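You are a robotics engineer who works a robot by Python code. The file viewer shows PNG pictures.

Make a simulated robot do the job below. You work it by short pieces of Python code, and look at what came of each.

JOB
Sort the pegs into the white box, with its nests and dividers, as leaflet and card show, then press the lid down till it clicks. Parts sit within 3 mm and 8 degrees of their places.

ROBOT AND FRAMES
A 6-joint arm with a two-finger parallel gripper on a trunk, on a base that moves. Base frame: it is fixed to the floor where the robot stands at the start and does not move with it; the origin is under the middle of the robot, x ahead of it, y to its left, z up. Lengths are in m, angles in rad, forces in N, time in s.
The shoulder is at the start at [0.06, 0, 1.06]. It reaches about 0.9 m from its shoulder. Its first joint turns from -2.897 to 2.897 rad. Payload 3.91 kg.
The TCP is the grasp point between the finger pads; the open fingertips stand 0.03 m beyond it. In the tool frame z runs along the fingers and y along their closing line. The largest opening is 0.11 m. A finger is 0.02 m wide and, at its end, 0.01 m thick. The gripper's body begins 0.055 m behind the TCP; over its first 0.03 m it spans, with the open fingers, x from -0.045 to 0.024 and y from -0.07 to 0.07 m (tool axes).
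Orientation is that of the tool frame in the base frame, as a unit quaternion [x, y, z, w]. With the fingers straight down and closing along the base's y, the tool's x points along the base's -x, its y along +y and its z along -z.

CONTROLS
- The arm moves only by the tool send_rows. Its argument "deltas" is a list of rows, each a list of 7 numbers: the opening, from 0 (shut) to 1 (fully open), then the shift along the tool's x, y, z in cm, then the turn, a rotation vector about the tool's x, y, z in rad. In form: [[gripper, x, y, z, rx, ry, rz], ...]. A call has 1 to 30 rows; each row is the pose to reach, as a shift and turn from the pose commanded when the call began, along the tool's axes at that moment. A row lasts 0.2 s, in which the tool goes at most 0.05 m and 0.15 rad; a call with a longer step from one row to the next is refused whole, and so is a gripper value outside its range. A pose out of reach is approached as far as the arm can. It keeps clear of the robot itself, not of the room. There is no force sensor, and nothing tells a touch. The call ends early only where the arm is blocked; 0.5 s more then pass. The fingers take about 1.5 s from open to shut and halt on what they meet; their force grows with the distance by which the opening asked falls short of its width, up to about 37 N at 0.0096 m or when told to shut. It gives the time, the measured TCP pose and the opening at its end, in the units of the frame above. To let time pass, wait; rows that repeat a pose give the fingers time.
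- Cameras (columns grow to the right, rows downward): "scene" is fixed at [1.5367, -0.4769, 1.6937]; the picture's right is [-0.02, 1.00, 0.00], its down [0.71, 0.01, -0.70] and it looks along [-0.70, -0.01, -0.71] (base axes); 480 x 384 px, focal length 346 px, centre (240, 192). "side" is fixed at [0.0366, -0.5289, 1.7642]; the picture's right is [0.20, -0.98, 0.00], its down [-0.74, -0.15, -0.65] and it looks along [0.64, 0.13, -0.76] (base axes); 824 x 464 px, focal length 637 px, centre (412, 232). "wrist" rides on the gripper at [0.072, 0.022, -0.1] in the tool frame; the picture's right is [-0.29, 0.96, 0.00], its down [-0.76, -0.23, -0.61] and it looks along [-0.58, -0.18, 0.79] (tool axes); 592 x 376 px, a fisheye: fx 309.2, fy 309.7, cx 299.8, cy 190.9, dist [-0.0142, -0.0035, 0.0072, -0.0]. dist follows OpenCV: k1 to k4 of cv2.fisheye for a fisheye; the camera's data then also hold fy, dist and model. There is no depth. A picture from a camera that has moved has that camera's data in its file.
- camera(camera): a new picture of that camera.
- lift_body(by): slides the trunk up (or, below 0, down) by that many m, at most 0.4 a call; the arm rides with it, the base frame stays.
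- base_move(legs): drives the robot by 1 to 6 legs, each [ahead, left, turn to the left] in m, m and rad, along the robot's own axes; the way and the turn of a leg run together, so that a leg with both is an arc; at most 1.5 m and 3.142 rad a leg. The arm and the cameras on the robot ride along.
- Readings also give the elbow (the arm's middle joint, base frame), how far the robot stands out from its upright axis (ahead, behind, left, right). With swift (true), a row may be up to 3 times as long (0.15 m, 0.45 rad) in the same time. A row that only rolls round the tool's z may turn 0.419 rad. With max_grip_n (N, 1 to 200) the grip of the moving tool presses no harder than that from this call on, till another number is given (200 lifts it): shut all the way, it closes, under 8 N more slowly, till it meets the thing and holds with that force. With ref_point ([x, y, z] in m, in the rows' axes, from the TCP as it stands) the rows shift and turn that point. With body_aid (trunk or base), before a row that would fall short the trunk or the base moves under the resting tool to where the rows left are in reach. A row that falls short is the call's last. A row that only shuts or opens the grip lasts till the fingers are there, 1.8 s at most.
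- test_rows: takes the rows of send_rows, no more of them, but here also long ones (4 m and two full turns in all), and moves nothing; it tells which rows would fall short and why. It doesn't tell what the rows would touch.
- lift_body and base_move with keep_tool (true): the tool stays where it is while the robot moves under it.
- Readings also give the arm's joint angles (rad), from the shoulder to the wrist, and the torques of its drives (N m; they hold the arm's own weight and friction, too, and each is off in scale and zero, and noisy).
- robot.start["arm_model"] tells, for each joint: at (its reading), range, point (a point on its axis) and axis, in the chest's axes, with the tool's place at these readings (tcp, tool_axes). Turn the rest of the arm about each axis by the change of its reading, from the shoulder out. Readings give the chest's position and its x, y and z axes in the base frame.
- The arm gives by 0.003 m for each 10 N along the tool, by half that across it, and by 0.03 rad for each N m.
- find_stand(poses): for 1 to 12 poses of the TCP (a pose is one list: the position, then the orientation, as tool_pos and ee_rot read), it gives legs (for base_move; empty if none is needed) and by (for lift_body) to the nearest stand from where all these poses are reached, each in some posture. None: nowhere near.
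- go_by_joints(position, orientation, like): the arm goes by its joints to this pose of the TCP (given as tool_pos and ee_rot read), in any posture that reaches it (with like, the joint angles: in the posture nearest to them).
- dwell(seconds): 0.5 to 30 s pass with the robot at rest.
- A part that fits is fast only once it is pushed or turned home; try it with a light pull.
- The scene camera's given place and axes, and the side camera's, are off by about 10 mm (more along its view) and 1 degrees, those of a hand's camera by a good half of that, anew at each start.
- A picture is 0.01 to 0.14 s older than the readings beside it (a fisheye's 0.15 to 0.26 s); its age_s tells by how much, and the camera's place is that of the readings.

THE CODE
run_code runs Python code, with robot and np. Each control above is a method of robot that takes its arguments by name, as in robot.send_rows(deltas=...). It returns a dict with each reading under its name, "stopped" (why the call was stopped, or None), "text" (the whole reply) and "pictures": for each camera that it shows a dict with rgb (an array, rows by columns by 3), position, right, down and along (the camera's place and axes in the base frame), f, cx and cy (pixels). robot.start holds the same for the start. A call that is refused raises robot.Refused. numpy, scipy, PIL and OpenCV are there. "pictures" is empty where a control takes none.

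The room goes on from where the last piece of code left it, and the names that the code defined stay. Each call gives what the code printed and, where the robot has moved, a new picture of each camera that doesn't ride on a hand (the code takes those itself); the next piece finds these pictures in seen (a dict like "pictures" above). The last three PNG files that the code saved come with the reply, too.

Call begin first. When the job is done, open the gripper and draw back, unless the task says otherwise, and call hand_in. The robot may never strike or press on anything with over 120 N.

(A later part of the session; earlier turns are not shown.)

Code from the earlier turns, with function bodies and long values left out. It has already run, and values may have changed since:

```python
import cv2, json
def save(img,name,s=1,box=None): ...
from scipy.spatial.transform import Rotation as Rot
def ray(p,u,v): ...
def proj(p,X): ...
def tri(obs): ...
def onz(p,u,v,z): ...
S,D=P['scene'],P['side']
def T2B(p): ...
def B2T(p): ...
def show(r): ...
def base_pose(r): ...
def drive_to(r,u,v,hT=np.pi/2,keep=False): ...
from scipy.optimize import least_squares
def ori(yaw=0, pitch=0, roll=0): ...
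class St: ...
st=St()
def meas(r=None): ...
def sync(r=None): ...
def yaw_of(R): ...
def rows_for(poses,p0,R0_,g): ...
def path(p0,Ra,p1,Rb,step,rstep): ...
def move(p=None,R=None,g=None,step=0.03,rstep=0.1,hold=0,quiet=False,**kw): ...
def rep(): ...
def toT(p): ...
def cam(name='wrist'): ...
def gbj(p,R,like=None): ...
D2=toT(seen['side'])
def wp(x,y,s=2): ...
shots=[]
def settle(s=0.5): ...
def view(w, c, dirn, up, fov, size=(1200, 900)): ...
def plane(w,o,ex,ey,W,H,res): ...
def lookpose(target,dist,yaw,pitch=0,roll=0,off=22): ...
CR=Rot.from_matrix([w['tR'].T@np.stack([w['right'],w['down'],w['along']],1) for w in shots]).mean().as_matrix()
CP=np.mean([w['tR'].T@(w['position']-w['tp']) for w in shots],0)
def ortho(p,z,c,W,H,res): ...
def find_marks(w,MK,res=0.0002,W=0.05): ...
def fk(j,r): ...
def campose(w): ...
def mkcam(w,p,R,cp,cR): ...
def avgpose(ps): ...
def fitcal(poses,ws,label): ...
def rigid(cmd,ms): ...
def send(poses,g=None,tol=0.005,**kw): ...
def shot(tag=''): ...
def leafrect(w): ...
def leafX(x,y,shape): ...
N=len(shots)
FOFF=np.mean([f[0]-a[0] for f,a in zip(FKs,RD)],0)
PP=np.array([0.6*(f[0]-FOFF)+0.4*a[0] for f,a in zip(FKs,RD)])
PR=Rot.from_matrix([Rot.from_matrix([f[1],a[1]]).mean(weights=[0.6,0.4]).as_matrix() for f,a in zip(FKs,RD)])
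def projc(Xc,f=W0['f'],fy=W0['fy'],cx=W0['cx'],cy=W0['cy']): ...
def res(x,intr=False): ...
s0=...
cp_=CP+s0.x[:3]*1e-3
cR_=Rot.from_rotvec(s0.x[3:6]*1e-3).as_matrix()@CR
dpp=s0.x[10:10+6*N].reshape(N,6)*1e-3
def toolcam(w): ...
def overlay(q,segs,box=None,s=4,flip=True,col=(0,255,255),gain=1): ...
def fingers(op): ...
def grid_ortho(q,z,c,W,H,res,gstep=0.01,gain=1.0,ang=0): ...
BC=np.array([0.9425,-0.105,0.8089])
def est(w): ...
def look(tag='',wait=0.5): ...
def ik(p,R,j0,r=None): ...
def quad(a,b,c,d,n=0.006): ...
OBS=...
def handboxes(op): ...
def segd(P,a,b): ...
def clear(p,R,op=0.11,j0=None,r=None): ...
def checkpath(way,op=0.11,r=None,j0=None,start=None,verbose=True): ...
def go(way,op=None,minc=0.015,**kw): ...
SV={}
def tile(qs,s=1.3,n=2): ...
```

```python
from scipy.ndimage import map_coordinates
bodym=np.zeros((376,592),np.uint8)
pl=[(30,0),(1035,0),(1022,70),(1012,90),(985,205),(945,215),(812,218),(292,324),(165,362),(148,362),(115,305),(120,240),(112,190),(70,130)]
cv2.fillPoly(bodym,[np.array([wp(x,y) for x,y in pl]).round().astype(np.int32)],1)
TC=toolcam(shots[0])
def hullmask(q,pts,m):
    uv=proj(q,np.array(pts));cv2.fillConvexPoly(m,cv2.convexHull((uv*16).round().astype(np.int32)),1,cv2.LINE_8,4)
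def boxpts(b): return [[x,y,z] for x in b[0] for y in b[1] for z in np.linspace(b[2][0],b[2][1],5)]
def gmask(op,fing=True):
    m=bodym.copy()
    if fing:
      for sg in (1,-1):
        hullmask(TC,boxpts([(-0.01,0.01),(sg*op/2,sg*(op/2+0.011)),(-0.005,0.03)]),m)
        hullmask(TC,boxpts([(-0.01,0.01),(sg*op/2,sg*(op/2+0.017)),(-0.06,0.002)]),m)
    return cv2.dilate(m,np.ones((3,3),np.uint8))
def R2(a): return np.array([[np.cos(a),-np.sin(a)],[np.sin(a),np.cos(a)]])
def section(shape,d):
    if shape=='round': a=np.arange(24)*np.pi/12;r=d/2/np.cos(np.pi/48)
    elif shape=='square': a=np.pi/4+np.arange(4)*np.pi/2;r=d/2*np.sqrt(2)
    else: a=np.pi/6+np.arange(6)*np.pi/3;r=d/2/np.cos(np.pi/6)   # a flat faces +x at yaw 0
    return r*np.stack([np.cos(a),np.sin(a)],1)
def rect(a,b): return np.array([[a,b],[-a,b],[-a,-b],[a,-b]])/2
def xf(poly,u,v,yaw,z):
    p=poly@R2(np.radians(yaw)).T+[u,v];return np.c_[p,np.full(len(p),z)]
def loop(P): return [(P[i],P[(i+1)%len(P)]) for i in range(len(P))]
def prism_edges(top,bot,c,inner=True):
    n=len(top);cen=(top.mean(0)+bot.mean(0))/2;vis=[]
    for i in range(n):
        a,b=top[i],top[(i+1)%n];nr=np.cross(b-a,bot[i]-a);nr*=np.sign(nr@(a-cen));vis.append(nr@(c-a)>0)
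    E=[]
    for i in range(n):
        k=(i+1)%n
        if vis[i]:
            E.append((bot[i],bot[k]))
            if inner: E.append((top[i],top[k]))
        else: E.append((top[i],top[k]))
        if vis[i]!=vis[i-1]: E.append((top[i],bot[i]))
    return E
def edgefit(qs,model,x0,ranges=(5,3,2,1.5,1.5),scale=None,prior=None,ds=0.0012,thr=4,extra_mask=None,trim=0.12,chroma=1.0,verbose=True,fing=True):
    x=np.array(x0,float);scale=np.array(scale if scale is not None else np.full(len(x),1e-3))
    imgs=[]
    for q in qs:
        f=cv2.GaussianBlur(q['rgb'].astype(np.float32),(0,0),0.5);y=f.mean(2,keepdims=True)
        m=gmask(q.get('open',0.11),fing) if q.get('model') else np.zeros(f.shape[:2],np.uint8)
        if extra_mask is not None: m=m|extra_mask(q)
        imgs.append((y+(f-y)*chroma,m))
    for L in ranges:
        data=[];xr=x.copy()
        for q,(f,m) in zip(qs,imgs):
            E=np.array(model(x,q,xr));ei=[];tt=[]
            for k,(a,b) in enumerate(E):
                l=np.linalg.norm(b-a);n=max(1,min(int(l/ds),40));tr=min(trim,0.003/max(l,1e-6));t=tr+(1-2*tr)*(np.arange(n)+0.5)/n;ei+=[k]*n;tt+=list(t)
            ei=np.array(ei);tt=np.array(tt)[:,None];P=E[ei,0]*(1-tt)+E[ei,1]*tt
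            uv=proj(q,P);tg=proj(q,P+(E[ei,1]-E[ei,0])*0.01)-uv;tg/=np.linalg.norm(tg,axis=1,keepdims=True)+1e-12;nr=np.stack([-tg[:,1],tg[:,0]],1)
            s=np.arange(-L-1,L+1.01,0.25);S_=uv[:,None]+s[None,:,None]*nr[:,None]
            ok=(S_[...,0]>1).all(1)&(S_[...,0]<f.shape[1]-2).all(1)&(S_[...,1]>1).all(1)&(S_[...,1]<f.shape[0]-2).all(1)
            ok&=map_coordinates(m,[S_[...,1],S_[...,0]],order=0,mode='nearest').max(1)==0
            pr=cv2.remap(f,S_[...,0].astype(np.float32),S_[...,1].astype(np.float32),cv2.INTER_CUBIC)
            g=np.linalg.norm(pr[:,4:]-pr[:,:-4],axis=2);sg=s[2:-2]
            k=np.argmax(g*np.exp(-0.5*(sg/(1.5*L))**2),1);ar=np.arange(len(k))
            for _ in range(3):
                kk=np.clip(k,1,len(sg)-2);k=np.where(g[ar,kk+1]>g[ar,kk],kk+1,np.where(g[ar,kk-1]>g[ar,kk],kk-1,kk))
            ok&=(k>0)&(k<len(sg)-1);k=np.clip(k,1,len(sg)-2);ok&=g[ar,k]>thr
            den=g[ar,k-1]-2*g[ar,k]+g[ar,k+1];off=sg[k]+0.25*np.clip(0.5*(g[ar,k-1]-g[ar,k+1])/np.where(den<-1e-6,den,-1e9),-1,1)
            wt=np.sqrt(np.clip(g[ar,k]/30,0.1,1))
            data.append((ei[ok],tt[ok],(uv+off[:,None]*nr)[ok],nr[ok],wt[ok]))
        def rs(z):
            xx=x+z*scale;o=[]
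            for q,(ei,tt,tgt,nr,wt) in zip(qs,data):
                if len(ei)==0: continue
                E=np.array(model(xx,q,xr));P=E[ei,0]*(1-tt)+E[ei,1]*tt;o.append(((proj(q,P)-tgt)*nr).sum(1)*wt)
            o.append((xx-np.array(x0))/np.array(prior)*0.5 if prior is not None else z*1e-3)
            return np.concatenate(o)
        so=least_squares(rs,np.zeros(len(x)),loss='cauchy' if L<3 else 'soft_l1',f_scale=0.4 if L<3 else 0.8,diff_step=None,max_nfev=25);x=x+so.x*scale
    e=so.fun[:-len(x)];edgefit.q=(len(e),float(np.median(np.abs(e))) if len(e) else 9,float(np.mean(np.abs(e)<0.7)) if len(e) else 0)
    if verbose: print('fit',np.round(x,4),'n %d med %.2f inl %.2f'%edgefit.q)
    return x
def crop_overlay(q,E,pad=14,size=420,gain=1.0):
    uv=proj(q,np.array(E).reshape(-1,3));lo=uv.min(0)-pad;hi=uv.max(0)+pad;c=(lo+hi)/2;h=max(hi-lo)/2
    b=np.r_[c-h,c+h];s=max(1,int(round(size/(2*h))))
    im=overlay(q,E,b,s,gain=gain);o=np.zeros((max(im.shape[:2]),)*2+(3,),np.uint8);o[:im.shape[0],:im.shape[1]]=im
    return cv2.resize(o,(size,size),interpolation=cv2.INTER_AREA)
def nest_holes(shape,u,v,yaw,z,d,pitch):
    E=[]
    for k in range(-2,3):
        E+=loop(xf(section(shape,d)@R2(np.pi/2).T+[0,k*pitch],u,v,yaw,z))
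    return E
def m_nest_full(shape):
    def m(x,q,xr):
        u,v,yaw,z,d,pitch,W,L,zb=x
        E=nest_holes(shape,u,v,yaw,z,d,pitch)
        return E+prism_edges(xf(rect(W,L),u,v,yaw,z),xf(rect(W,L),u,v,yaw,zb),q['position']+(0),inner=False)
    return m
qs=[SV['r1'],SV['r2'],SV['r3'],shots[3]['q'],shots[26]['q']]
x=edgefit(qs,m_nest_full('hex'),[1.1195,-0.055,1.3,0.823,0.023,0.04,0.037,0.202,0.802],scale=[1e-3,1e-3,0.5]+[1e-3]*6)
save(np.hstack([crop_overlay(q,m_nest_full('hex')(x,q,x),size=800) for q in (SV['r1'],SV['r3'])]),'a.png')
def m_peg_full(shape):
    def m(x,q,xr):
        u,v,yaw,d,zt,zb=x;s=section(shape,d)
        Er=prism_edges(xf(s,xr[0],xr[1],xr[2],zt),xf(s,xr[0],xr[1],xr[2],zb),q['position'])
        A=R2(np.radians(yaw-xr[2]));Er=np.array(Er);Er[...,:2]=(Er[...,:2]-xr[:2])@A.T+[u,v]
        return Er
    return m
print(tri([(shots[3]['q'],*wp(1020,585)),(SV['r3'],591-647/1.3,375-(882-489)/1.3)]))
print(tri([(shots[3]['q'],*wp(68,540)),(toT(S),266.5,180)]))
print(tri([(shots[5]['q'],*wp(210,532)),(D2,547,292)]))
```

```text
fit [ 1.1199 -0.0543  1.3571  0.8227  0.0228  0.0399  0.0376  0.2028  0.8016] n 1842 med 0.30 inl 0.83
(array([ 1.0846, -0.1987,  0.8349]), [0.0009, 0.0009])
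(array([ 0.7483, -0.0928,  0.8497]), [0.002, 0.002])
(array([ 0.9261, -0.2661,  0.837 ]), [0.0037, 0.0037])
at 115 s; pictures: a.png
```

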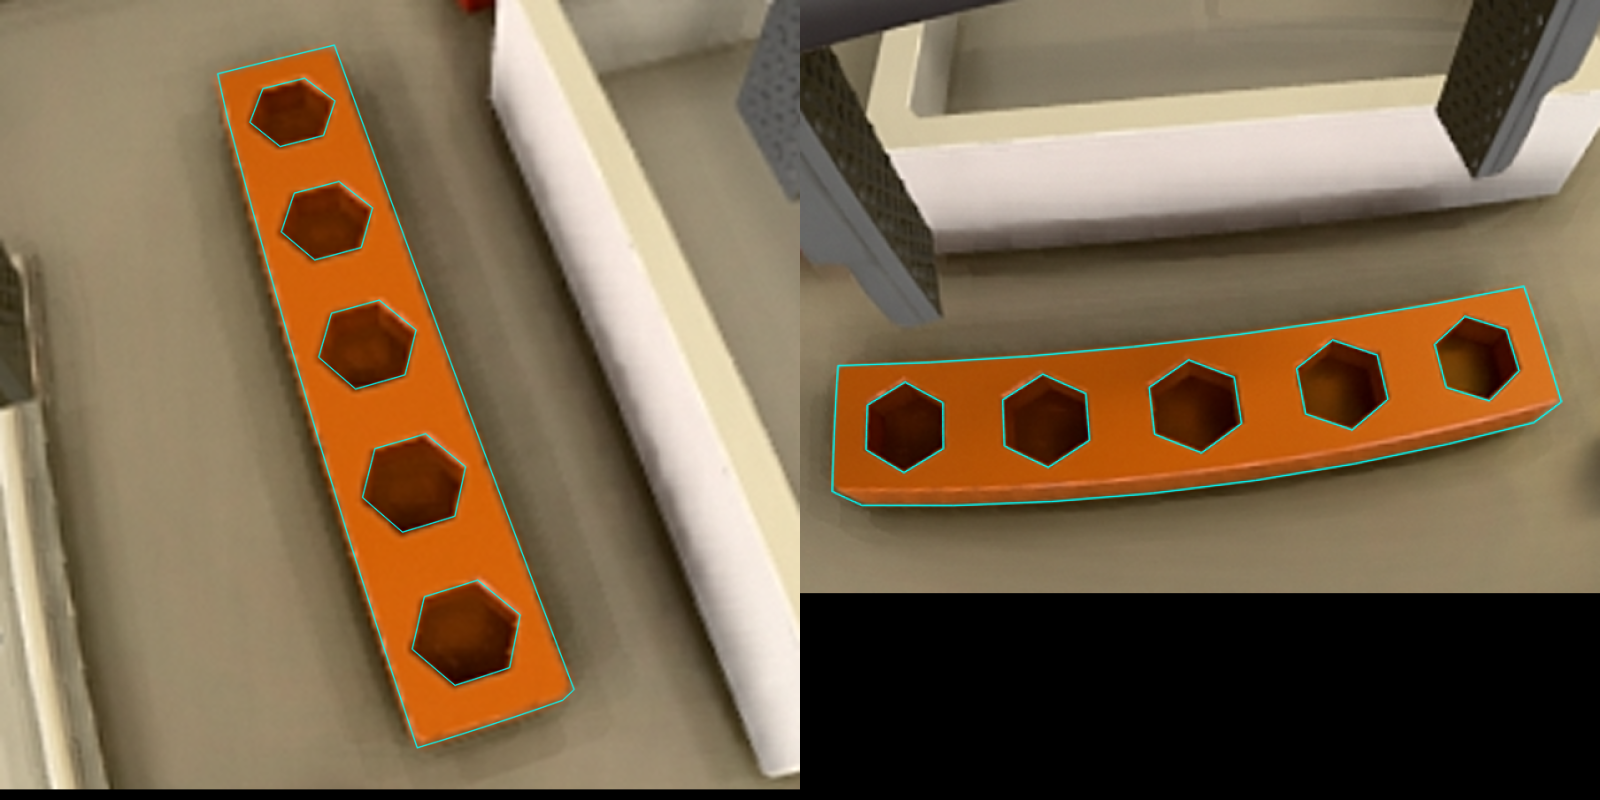

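```python
def m_peg_full(shape):
    def m(x,q,xr):
        u,v,yaw,d,zt,zb=x;s=section(shape,d)
        return prism_edges2(xf(s,u,v,yaw,zt),xf(s,u,v,yaw,zb),xf(section(shape,xr[3]),*xr[:3],xr[4]),xf(section(shape,xr[3]),*xr[:3],xr[5]),q['position'])
    return m
def prism_edges2(top,bot,tr,br,c,inner=True):
    n=len(top);cen=(tr.mean(0)+br.mean(0))/2;k=(np.arange(n)+1)%n
    nr=np.cross(tr[k]-tr,br-tr);nr*=np.sign((nr*(tr-cen)).sum(1))[:,None];vis=(nr*(c-tr)).sum(1)>0
    T=np.stack([top,top[k]],1);B=np.stack([bot,bot[k]],1);Vv=np.stack([top,bot],1)
    return np.concatenate([T if inner else T[~vis],B[vis],Vv[vis!=np.roll(vis,1)]])
ims=[]
sc=[1e-3,1e-3,3,1e-3,1e-3,1e-3]
qs=[shots[3]['q'],SV['r3'],shots[22]['q'],shots[11]['q'],shots[10]['q'],shots[16]['q']]
best=None
for y0 in (0,20,40):
    x=edgefit(qs,m_peg_full('hex'),[1.0846,-0.1987,y0,0.02,0.835,0.801],scale=sc)
    if best is None or edgefit.q[1]<best[0]: best=(edgefit.q[1],x)
x=best[1];ims+=[crop_overlay(q,m_peg_full('hex')(x,q,x),gain=1.4) for q in qs[:2]]
qs=[shots[i]['q'] for i in (5,6,7,8,17,18,19)]
x=edgefit(qs,m_peg_full('round'),[0.922,-0.266,0,0.02,0.835,0.801],scale=sc,prior=[1,1,0.1,1,1,1]);ims+=[crop_overlay(q,m_peg_full('round')(x,q,x)) for q in (qs[0],qs[4])]
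for n,p,R in [('l1',[0.80,-0.12,0.97],ori(30)),('l2',[0.78,-0.01,0.97],ori(60)),('l3',[0.72,0.04,1.0],ori(20,10))]:
    go([(p,R)]);SV[n]=look(n)
save(np.hstack(ims),'a.png')
save(tile([SV[k] for k in ('l1','l2','l3')]),'b.png')
```

```text
fit [  1.0855  -0.1982 -11.3171   0.0217   0.8328   0.8011] n 751 med 0.15 inl 0.94
fit [ 1.0863 -0.1989 16.0307  0.0231  0.8322  0.8007] n 749 med 0.47 inl 0.65
fit [ 1.0855 -0.1982 48.6293  0.0217  0.8328  0.8011] n 749 med 0.15 inl 0.94
fit [ 0.9216 -0.2656  0.0014  0.0232  0.8334  0.8006] n 689 med 0.24 inl 0.85
clearance 0.055 ('card', 'body') min|j5| 0.72 min j3 1.12 ik err 0.0000 end j [-0.3   0.68  0.    1.73 -0.    0.73 -0.22]
t 119.3 p [ 0.7986 -0.1205  0.9694] err mm [-1.4 -0.5 -0.6] rot err deg [-0.04  0.25  0.01] yaw 30.0 open 0.1098
clearance 0.054 ('card', 'body') min|j5| 0.76 min j3 1.31 ik err 0.0000 end j [-0.27  0.89  0.    1.31  0.    0.94 -0.77]
t 121.6 p [ 0.78   -0.0089  0.969 ] err mm [-0.   1.1 -1. ] rot err deg [-0.21  0.35 -0.02] yaw 60.0 open 0.1098
clearance 0.055 ('card', 'cam') min|j5| 0.89 min j3 1.17 ik err 0.0000 end j [-0.35  0.91  0.    1.17  0.    0.89 -0.  ]
t 124.1 p [0.7202 0.0405 0.9995] err mm [ 0.2  0.5 -0.5] rot err deg [ 0.08 -0.02 -0.15] yaw 19.9 open 0.1098
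at 125 s; pictures: scene, side, a.png, b.png
```

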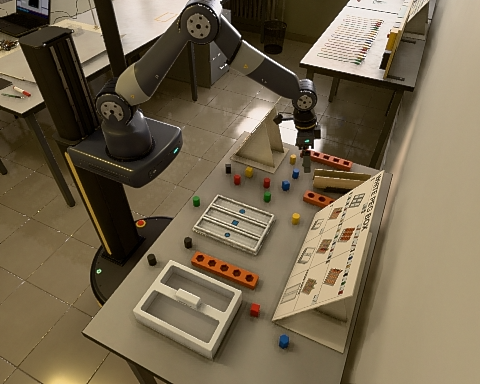

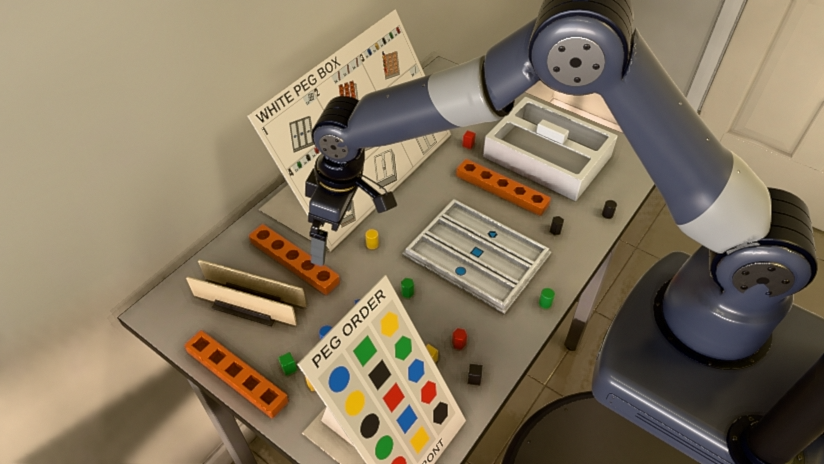

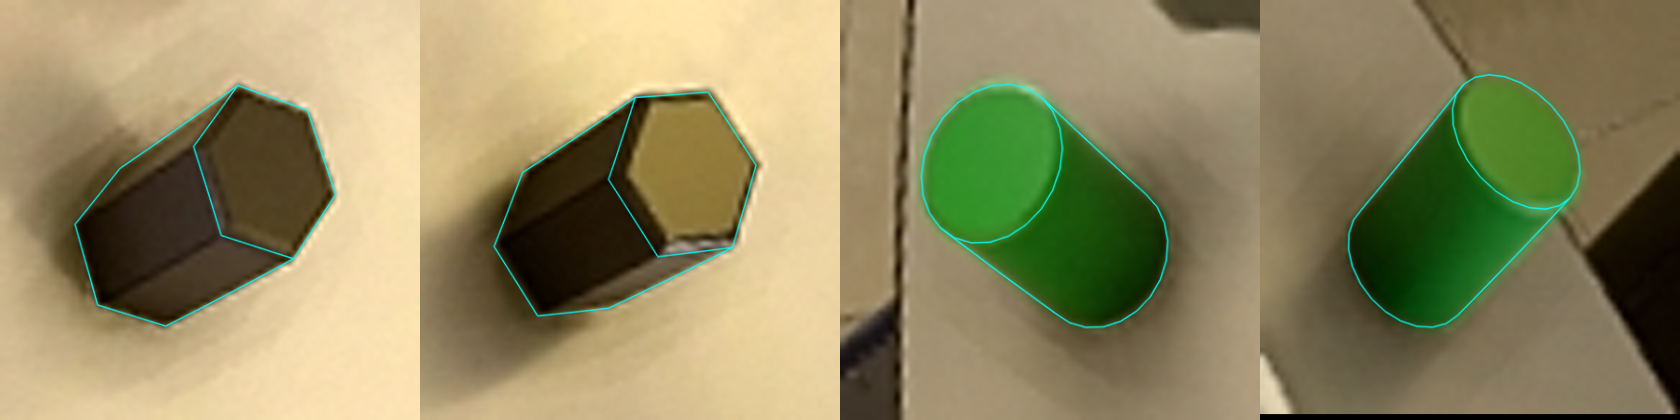

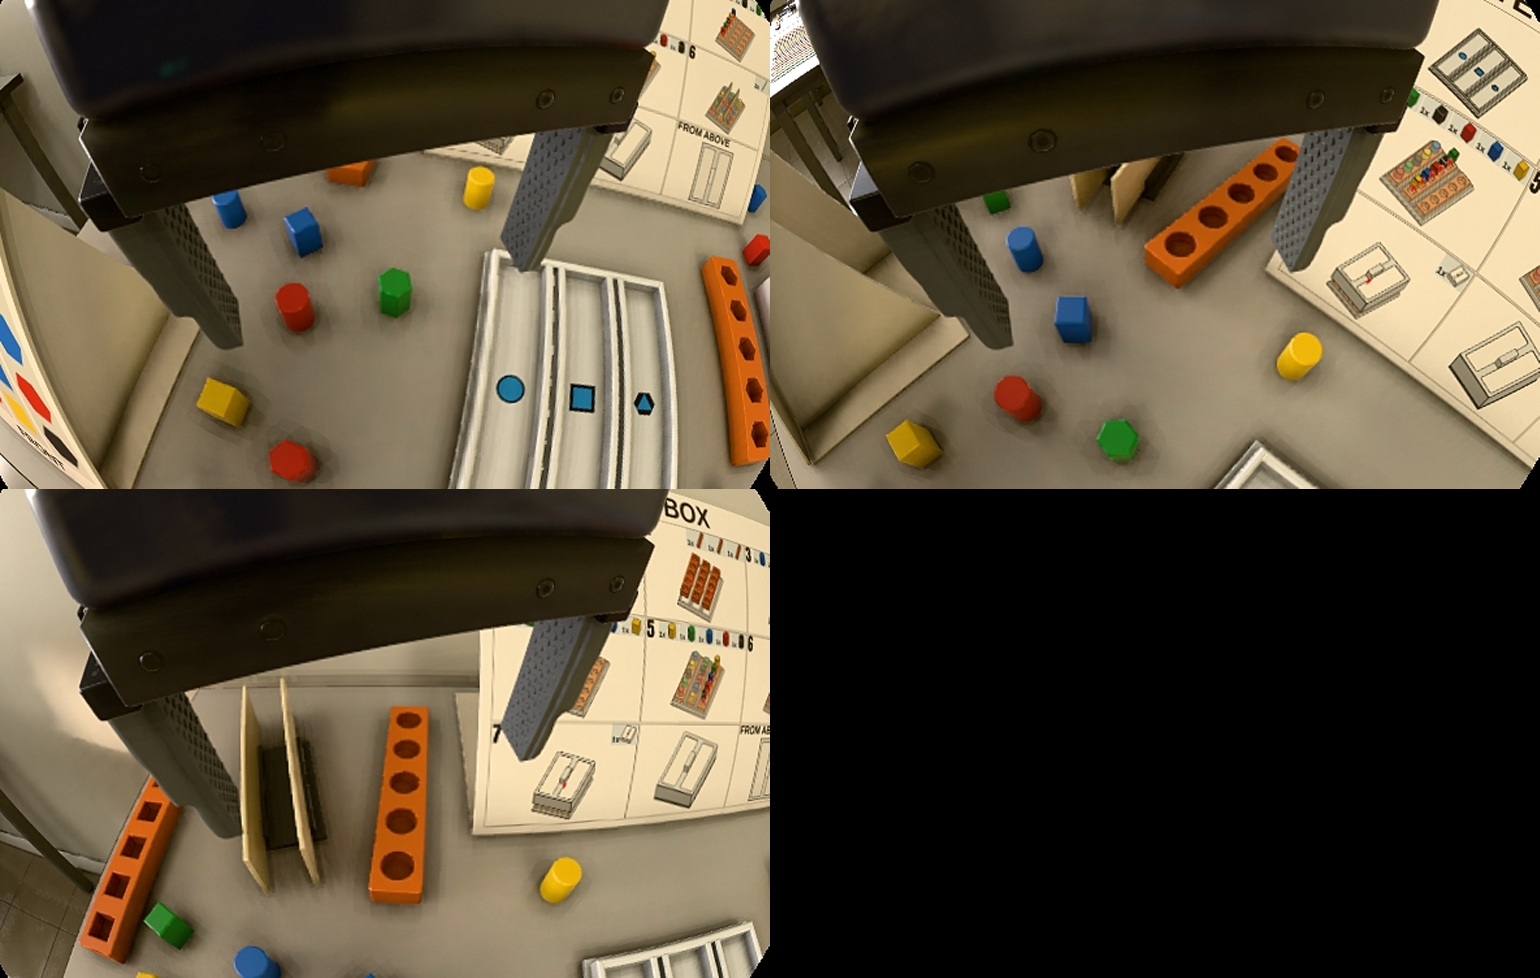

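```python
for n,p,R in [('l4',[0.62,0.06,0.99],ori(60,12)),('l5',[0.70,0.09,0.95],ori(45,15))]:
    go([(p,R)]);SV[n]=look(n)
save(tile([SV[k] for k in ('l4','l5')]),'a.png')
save(np.hstack([grid_ortho(SV[k],0.8227,[0.65,0.10],0.40,0.44,0.0005,0.02) for k in ('l3','l4')]),'b.png')
save(np.hstack([grid_ortho(SV[k],0.834,[0.72,-0.08],0.40,0.44,0.0005,0.02) for k in ('l1','l2')]),'c.png')
```

```text
clearance 0.055 ('card', 'cam') min|j5| 0.90 min j3 0.88 ik err 0.0000 end j [-0.45  1.08  0.    0.88  0.14  1.02 -0.66]
t 126.9 p [0.6208 0.0602 0.9909] err mm [0.8 0.2 0.9] rot err deg [-0.    0.02  0.17] yaw 60.2 open 0.1098
clearance 0.048 ('leaflet', 'fingers') min|j5| 0.84 min j3 0.90 ik err 0.0000 end j [-0.31  1.1   0.    0.98  0.16  0.84 -0.56]
t 129.3 p [0.6987 0.0897 0.9502] err mm [-1.3 -0.3  0.2] rot err deg [-0.18  0.14  0.05] yaw 45.1 open 0.1098
at 130 s; pictures: scene, side, a.png, b.png, c.png
```

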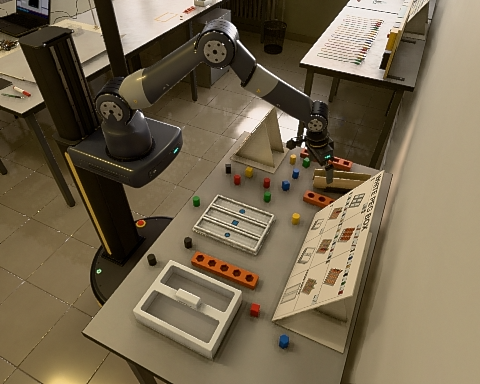

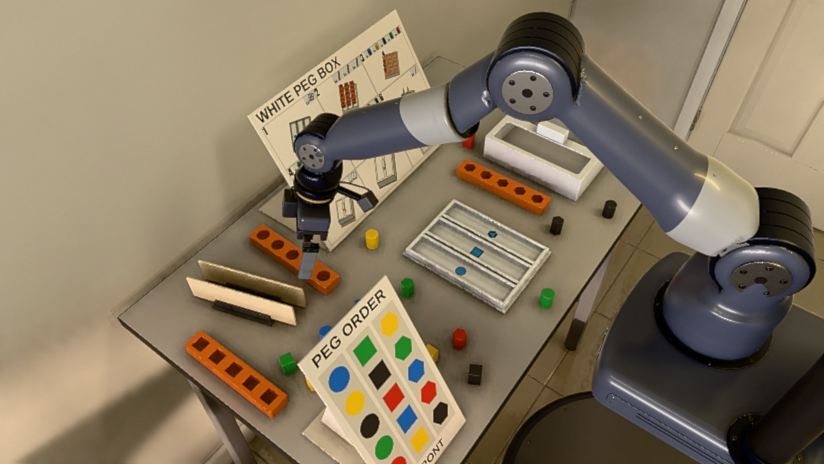

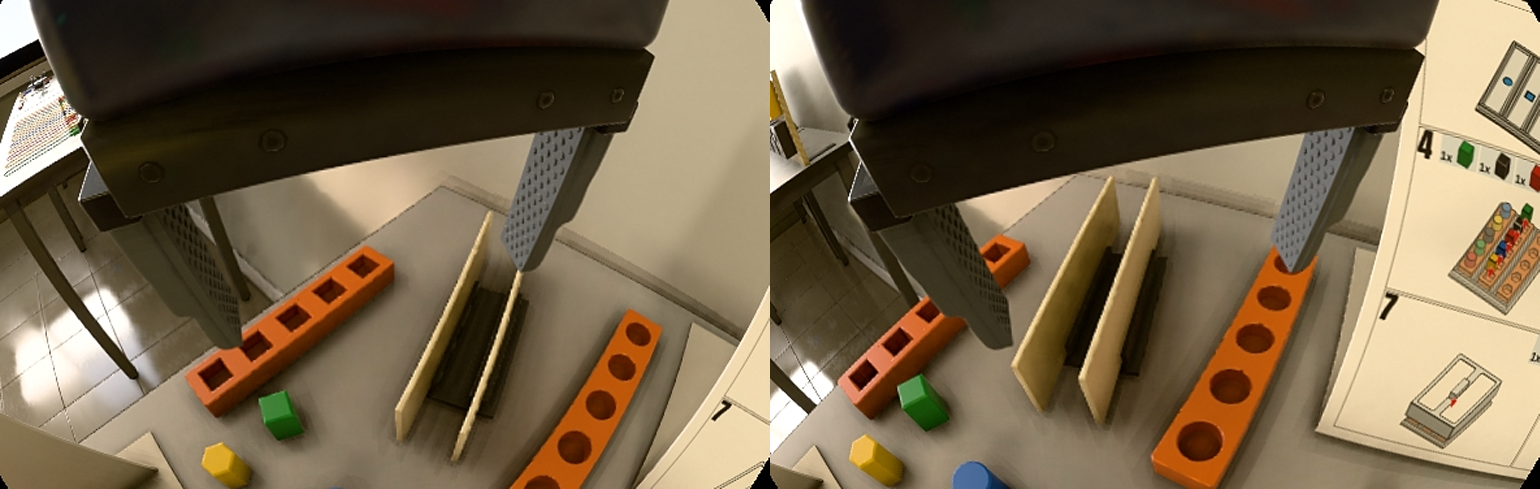

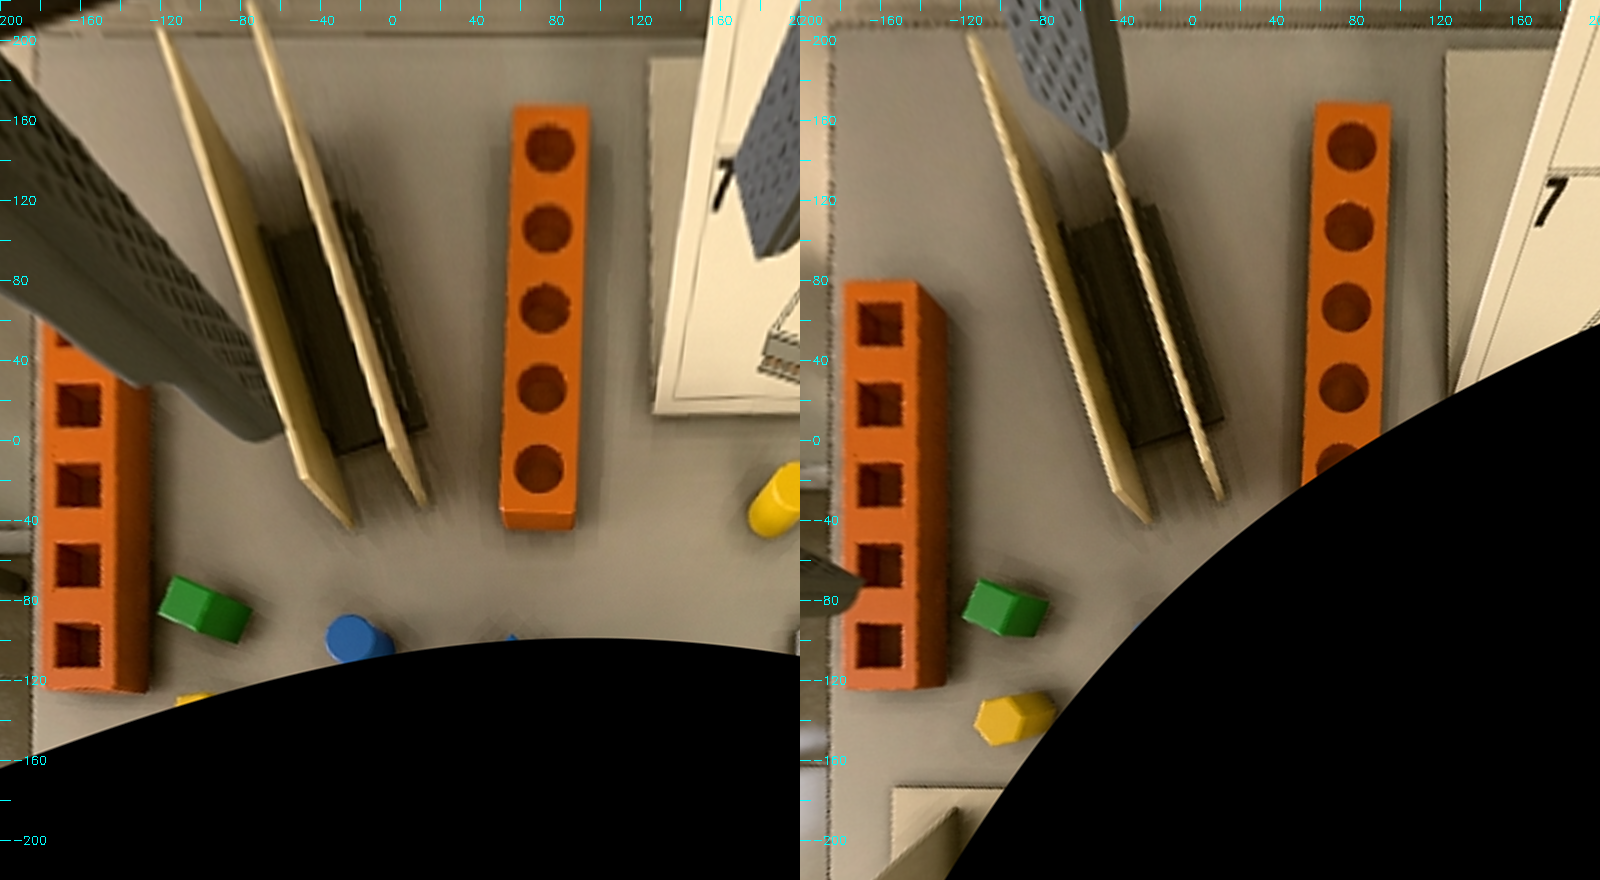

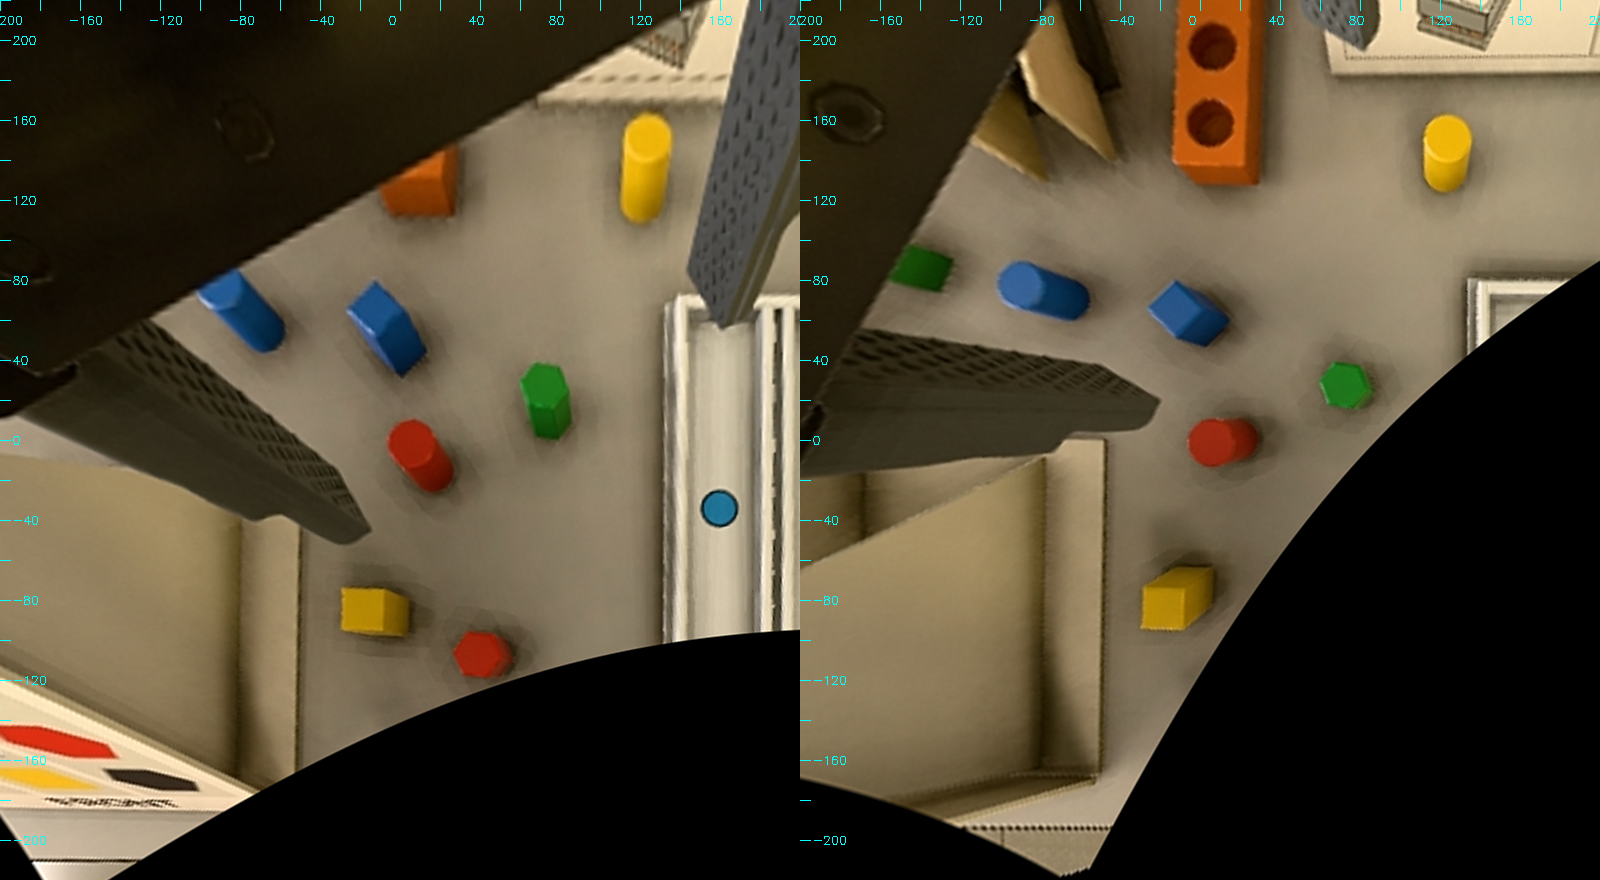

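```python
PEG={('round','blue'):[0.631,-0.003,0],('round','yellow'):[0.843,0.070,0],('round','black'):[1.187,-0.275,0],('round','green'):[0.9216,-0.2656,0],('round','red'):[0.726,-0.081,0],
('square','green'):[0.551,0.020,-22],('square','black'):[0.72,-0.245,30],('square','red'):[1.198,0.06,0],('square','blue'):[0.706,-0.016,45],('square','yellow'):[0.701,-0.164,0],
('hex','yellow'):[0.554,-0.039,10],('hex','green'):[0.792,-0.053,20],('hex','blue'):[1.243,0.16,0],('hex','red'):[0.759,-0.187,25],('hex','black'):[1.0855,-0.1982,-11.3]}
def w13(x,y): return (591-x/1.3,375-y/1.3)
PEG[('square','red')][:2]=onz(SV['r4'],*w13(1110-770,880-489),0.834)[:2]
PEG[('hex','blue')][:2]=onz(SV['r4'],*w13(1072-770,770-489),0.834)[:2]
PEG[('round','black')][:2]=onz(SV['r3'],*w13(655,727-489),0.834)[:2]
DIM={'round':0.0228,'square':0.0208,'hex':0.0217};ZT,ZB=0.8331,0.801
def visible(q,X,marg=10):
    uv=proj(q,np.array(X))
    return marg<uv[0]<592-marg and marg<uv[1]<376-marg and gmask(q.get('open',0.11))[int(uv[1]),int(uv[0])]==0
allq=lambda:[w['q'] for w in shots]
ims=[]
for (sh,co),p in PEG.items():
    qs=[q for q in allq() if visible(q,[p[0],p[1],0.834]) and visible(q,[p[0],p[1],0.80])]
    qs=sorted(qs,key=lambda q:np.linalg.norm(q['position']-[p[0],p[1],0.82]))[:4]
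    if not qs: print(sh,co,'not seen');continue
    best=None
    for y0 in {'round':[0],'square':[0,30,60],'hex':[0,20,40]}[sh]:
        x=edgefit(qs,m_peg_full(sh),[p[0],p[1],p[2]+y0,DIM[sh],ZT,ZB],ranges=(8,5,3,2,1.5),scale=sc,prior=[1,1,0.1 if sh=='round' else 100,0.0003,0.0003,0.0003],verbose=False)
        if best is None or edgefit.q[1]<best[0][1]: best=(edgefit.q,x)
    x=best[1];print(sh,co,len(qs),np.round(x,4),np.round(best[0],2));PEG[(sh,co)]=list(x[:3])
    ims.append(crop_overlay(qs[0],m_peg_full(sh)(x,qs[0],x),size=300))
while len(ims)%5: ims.append(ims[0]*0)
save(np.vstack([np.hstack(ims[i:i+5]) for i in range(0,len(ims),5)]),'a.png')
NEST={'hex':[1.1199,-0.0543,1.357]}
x=edgefit([SV[k] for k in('l2','l3','l4','l5')],m_nest_full('round'),[0.723,0.166,-2,0.8227,0.024,0.04,0.037,0.202,0.802],scale=[1e-3,1e-3,0.5]+[1e-3]*6);NEST['round']=list(x[:3])
x=edgefit([SV[k] for k in('l3','l4','l5')],m_nest_full('square'),[0.489,0.078,0,0.8227,0.022,0.04,0.037,0.202,0.802],scale=[1e-3,1e-3,0.5]+[1e-3]*6);NEST['square']=list(x[:3])
def m_box_full(x,q,xr):
    u,v,yaw,z,lw,ll,ow,ol,sw=x;E=[]
    for k in(-1,0,1): E+=loop(xf(rect(lw,ll)+[0.056*k,0],u,v,yaw,z))
    for k in(-1,1): E+=loop(xf(rect(sw,ll)+[0.028*k,0],u,v,yaw,z))[1::2]
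    return E+loop(xf(rect(ow,ol),u,v,yaw,z))
x=edgefit([shots[i]['q'] for i in (3,4,5,9,10,16,17,19,20,22)],m_box_full,[0.9425,-0.105,-0.15,0.82,0.038,0.205,0.162,0.218,0.005],ranges=(2,1.5,1.5),scale=[1e-3,1e-3,0.5]+[1e-3]*6,ds=0.003)
save(overlay(shots[22]['q'],m_box_full(x,None,x),(120,0,470,260),4),'b.png')
```

```text
round blue 4 [ 0.6307 -0.0022  0.002   0.0232  0.8336  0.8013] [492.     0.16   0.94]
round yellow 4 [ 0.8441  0.0719 -0.0019  0.024   0.8332  0.8015] [444.     0.14   0.9 ]
round black 4 [ 1.1859 -0.2623 -0.0031  0.0234  0.8339  0.8018] [487.     0.19   0.92]
round green 4 [ 0.9215 -0.2656 -0.0018  0.0234  0.8331  0.8008] [450.     0.2    0.84]
round red 4 [ 0.7261 -0.081  -0.0032  0.0235  0.8332  0.8014] [481.     0.25   0.85]
square green 4 [  0.5521   0.0152 -23.0527   0.0207   0.8351   0.8032] [537.     0.31   0.85]
square black 4 [ 0.7182 -0.2439 28.6737  0.0207  0.8332  0.8006] [616.     0.17   0.81]
square red 4 [1.1968 0.0796 8.3413 0.0209 0.8325 0.8008] [540.     0.16   0.93]
square blue 4 [ 0.7088 -0.0139 44.4563  0.0199  0.834   0.8012] [585.     0.38   0.73]
square yellow 4 [ 0.7012 -0.1644 -1.2274  0.0209  0.8331  0.8013] [616.     0.26   0.88]
hex yellow 4 [ 0.5563 -0.0391 39.6159  0.0219  0.8339  0.8003] [517.     0.24   0.88]
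hex green 4 [ 0.7924 -0.0517 78.9287  0.0215  0.833   0.8009] [517.     0.19   0.82]
hex blue 4 [ 1.2425  0.1781 47.9233  0.0217  0.8318  0.7996] [528.     0.27   0.87]
hex red 4 [ 0.759  -0.1867 26.1058  0.0219  0.8327  0.7979] [546.     0.24   0.88]
hex black 4 [  1.0856  -0.1982 -11.9964   0.0217   0.8327   0.801 ] [538.     0.16   0.91]
fit [ 0.7226  0.1652 -1.9531  0.8233  0.0249  0.0401  0.0371  0.2025  0.8006] n 1369 med 0.27 inl 0.89
fit [ 0.4915  0.0764 -0.306   0.825   0.0221  0.0398  0.0444  0.2018  0.808 ] n 1236 med 0.22 inl 0.92
fit [ 0.9424 -0.1051 -0.2022  0.8194  0.039   0.2049  0.1631  0.2191  0.0048] n 4832 med 0.19 inl 0.95
at 130 s; pictures: a.png, b.png
```

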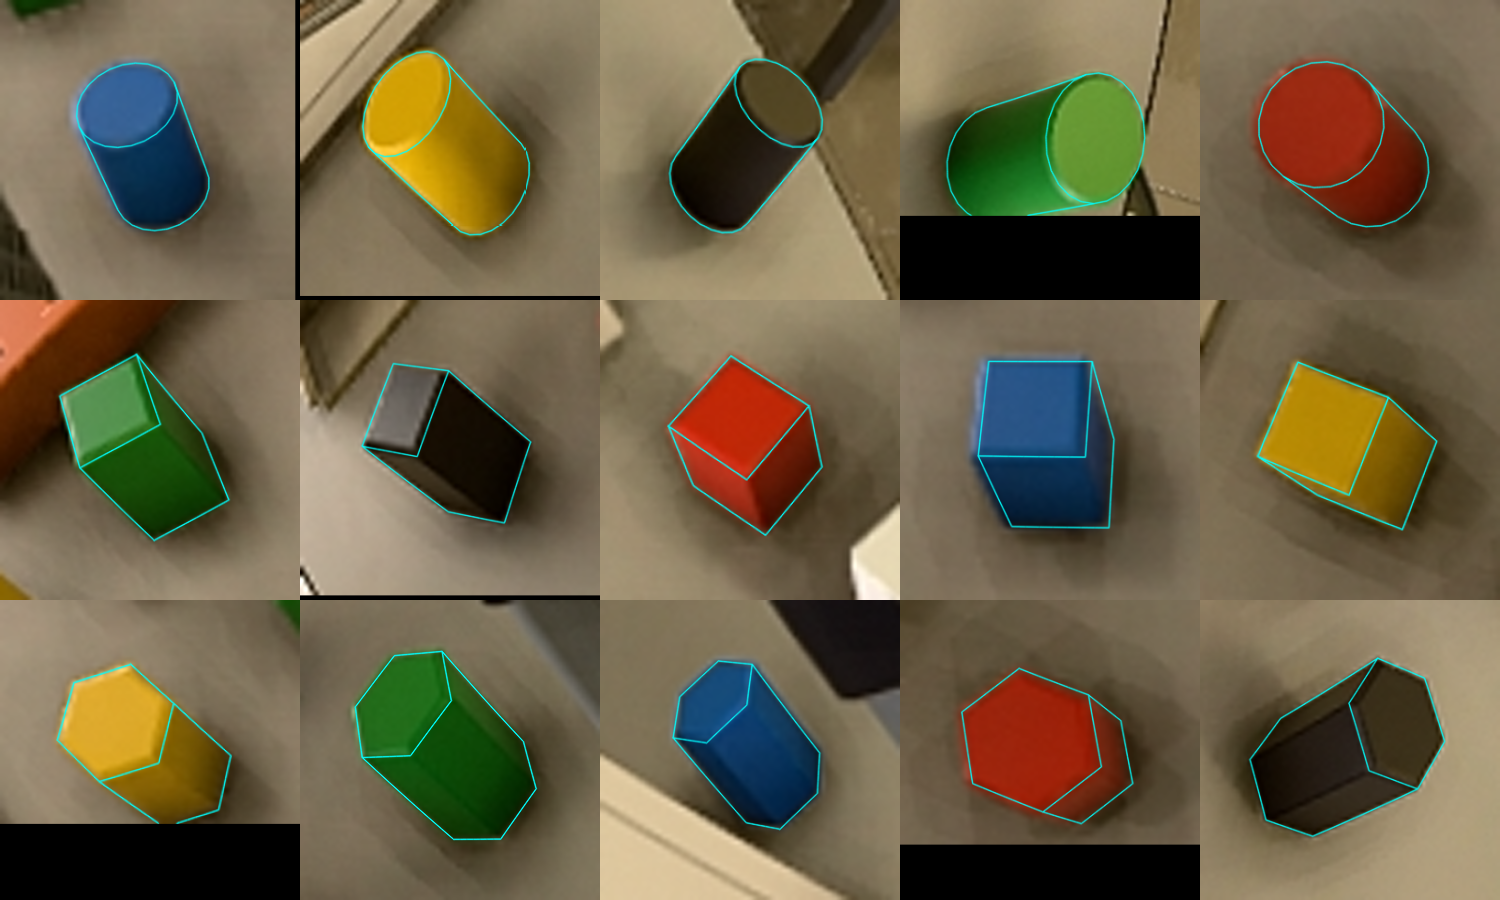

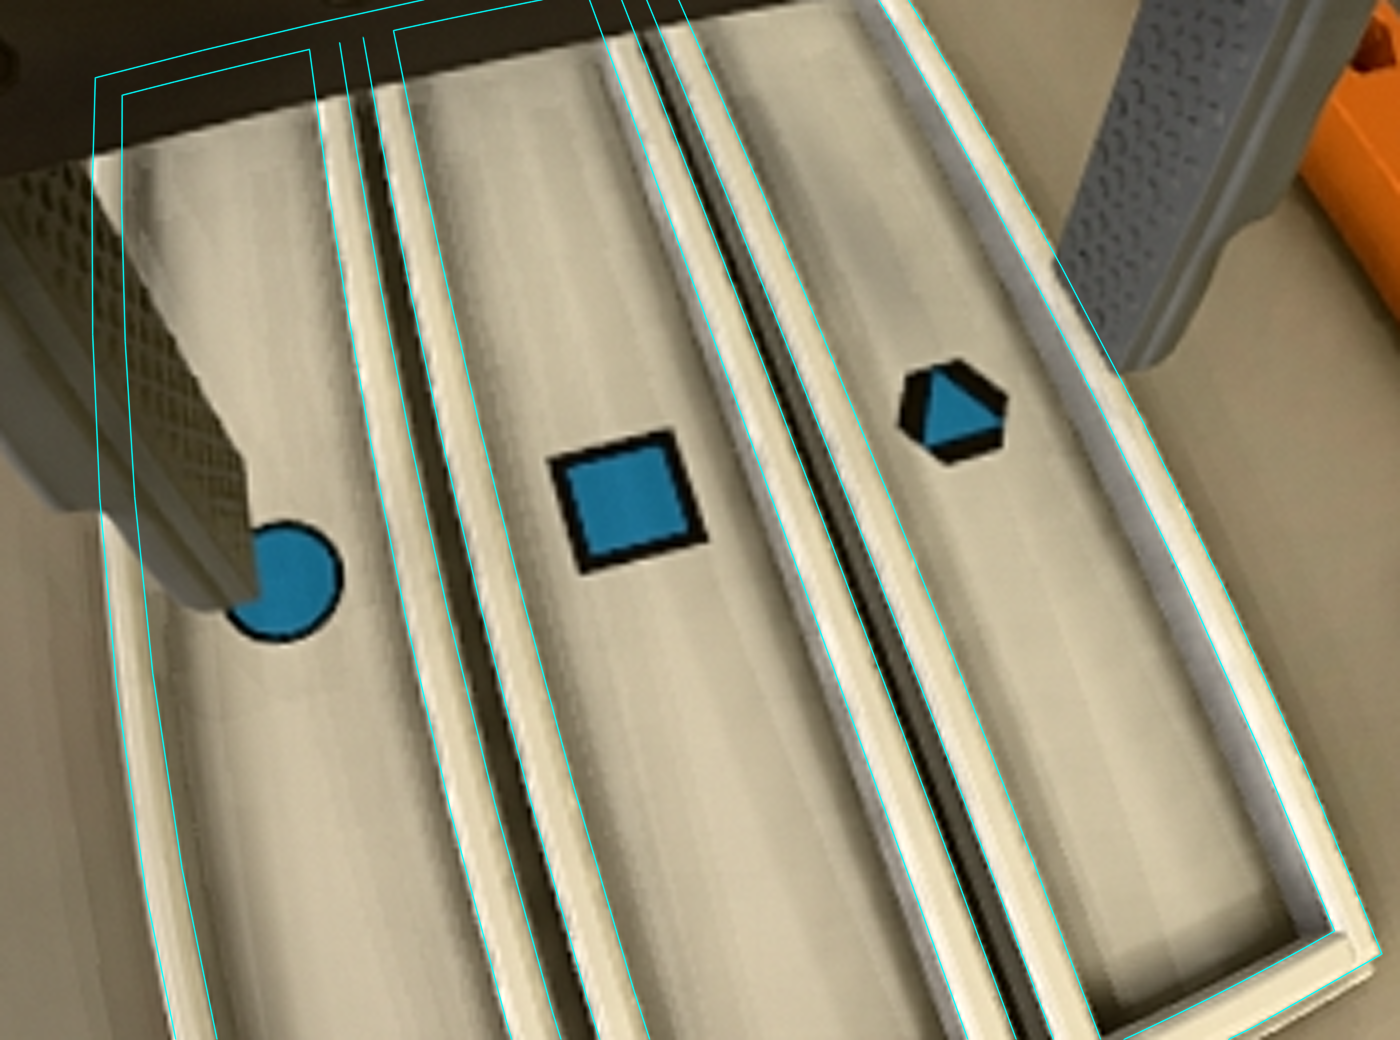

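```python
BOXP=[0.9424,-0.1051,-0.2]
def onplane(q,u,v,n,d):
    o,r_=ray(q,u,v);n=np.array(n,float);return o+r_*(d-o@n)/(r_@n)
for n,a in [('plate bl',(192,333)),('plate br',(978,190)),('plate tl',(122,215)),('plate tr',(1005,85)),('housing l',(110,165)),('housing l2',(42,0)),('housing r',(1018,55)),('housing r2',(1028,0)),('carriage',(152,356)),('carriage2',(122,305))]:
    print(n,onplane(TC,*wp(*a),[1,0,0],0.024))
print('leaf bl',tri([(SV['l3'],*w13(473,833-489)),(SV['l2'],*w13(1265-770,270)),(SV['l5'],*w13(1315-770,432))]))
print('leaf tl', tri([(shots[0]['q'],*wp(149,384)),(D2,247,116)]))
print('card base', onz(SV['l2'],*w13(968-770,338),0.803), onz(SV['l4'],*w13(150,432),0.803))
# dividers' top corners
for n,a,b,c in [('A front',(243,858-489),(396,411),(1012-770,367)),('A back',(244,686-489),(490,210),(1111-770,176)),('B front',(302,855-489),(461,443),(1080-770,376)),('B back',(283,678-489),None,(1155-770,177))]:
    ob=[(SV['l3'],*w13(*a)),(SV['l5'],*w13(*c))]+([(SV['l4'],*w13(*b))] if b else [])
    print(n,tri(ob))
for n,a,b,c in [('A front bot',(268,891-489),(400,441),(1041-770,410)),('B front bot',(320,882-489),(455,461),(1102-770,424))]:
    print(n,tri([(SV['l3'],*w13(*a)),(SV['l5'],*w13(*c)),(SV['l4'],*w13(*b))]))
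q=cam('side');save(q['rgb'],'a.png',5,(270,110,430,290))
q=cam('scene');save(q['rgb'],'b.png',6,(215,75,375,205))
```

```text
plate bl [ 0.024   0.0549 -0.0578]
plate br [ 0.024  -0.0566 -0.0564]
plate tl [ 0.024   0.0549 -0.0754]
plate tr [ 0.024  -0.0523 -0.0758]
housing l [ 0.024   0.0535 -0.081 ]
housing l2 [ 0.024   0.0532 -0.0983]
housing r [ 0.024  -0.0528 -0.0808]
housing r2 [ 0.024  -0.0507 -0.0893]
carriage [ 0.024   0.0617 -0.0561]
carriage2 [ 0.024   0.061  -0.0648]
leaf bl (array([0.7808, 0.124 , 0.805 ]), [0.001, 0.0004, 0.0006])
leaf tl (array([0.7831, 0.2704, 1.0679]), [0.0016, 0.0016])
card base [ 0.6532 -0.0836  0.803 ] [ 0.4828 -0.079   0.803 ]
A front (array([0.6207, 0.061 , 0.862 ]), [0.0016, 0.001, 0.0006])
A back (array([0.5572, 0.257 , 0.8591]), [0.0009, 0.0004, 0.0012])
B front (array([0.6618, 0.0683, 0.8675]), [0.0026, 0.0037, 0.0017])
B back (array([0.6013, 0.2591, 0.8654]), [0.0001, 0.0001])
A front bot (array([0.6224, 0.0618, 0.811 ]), [0.0002, 0.0003, 0.0001])
B front bot (array([0.6605, 0.075 , 0.8079]), [0.0006, 0.0004, 0.0004])
at 130 s; pictures: a.png, b.png
```

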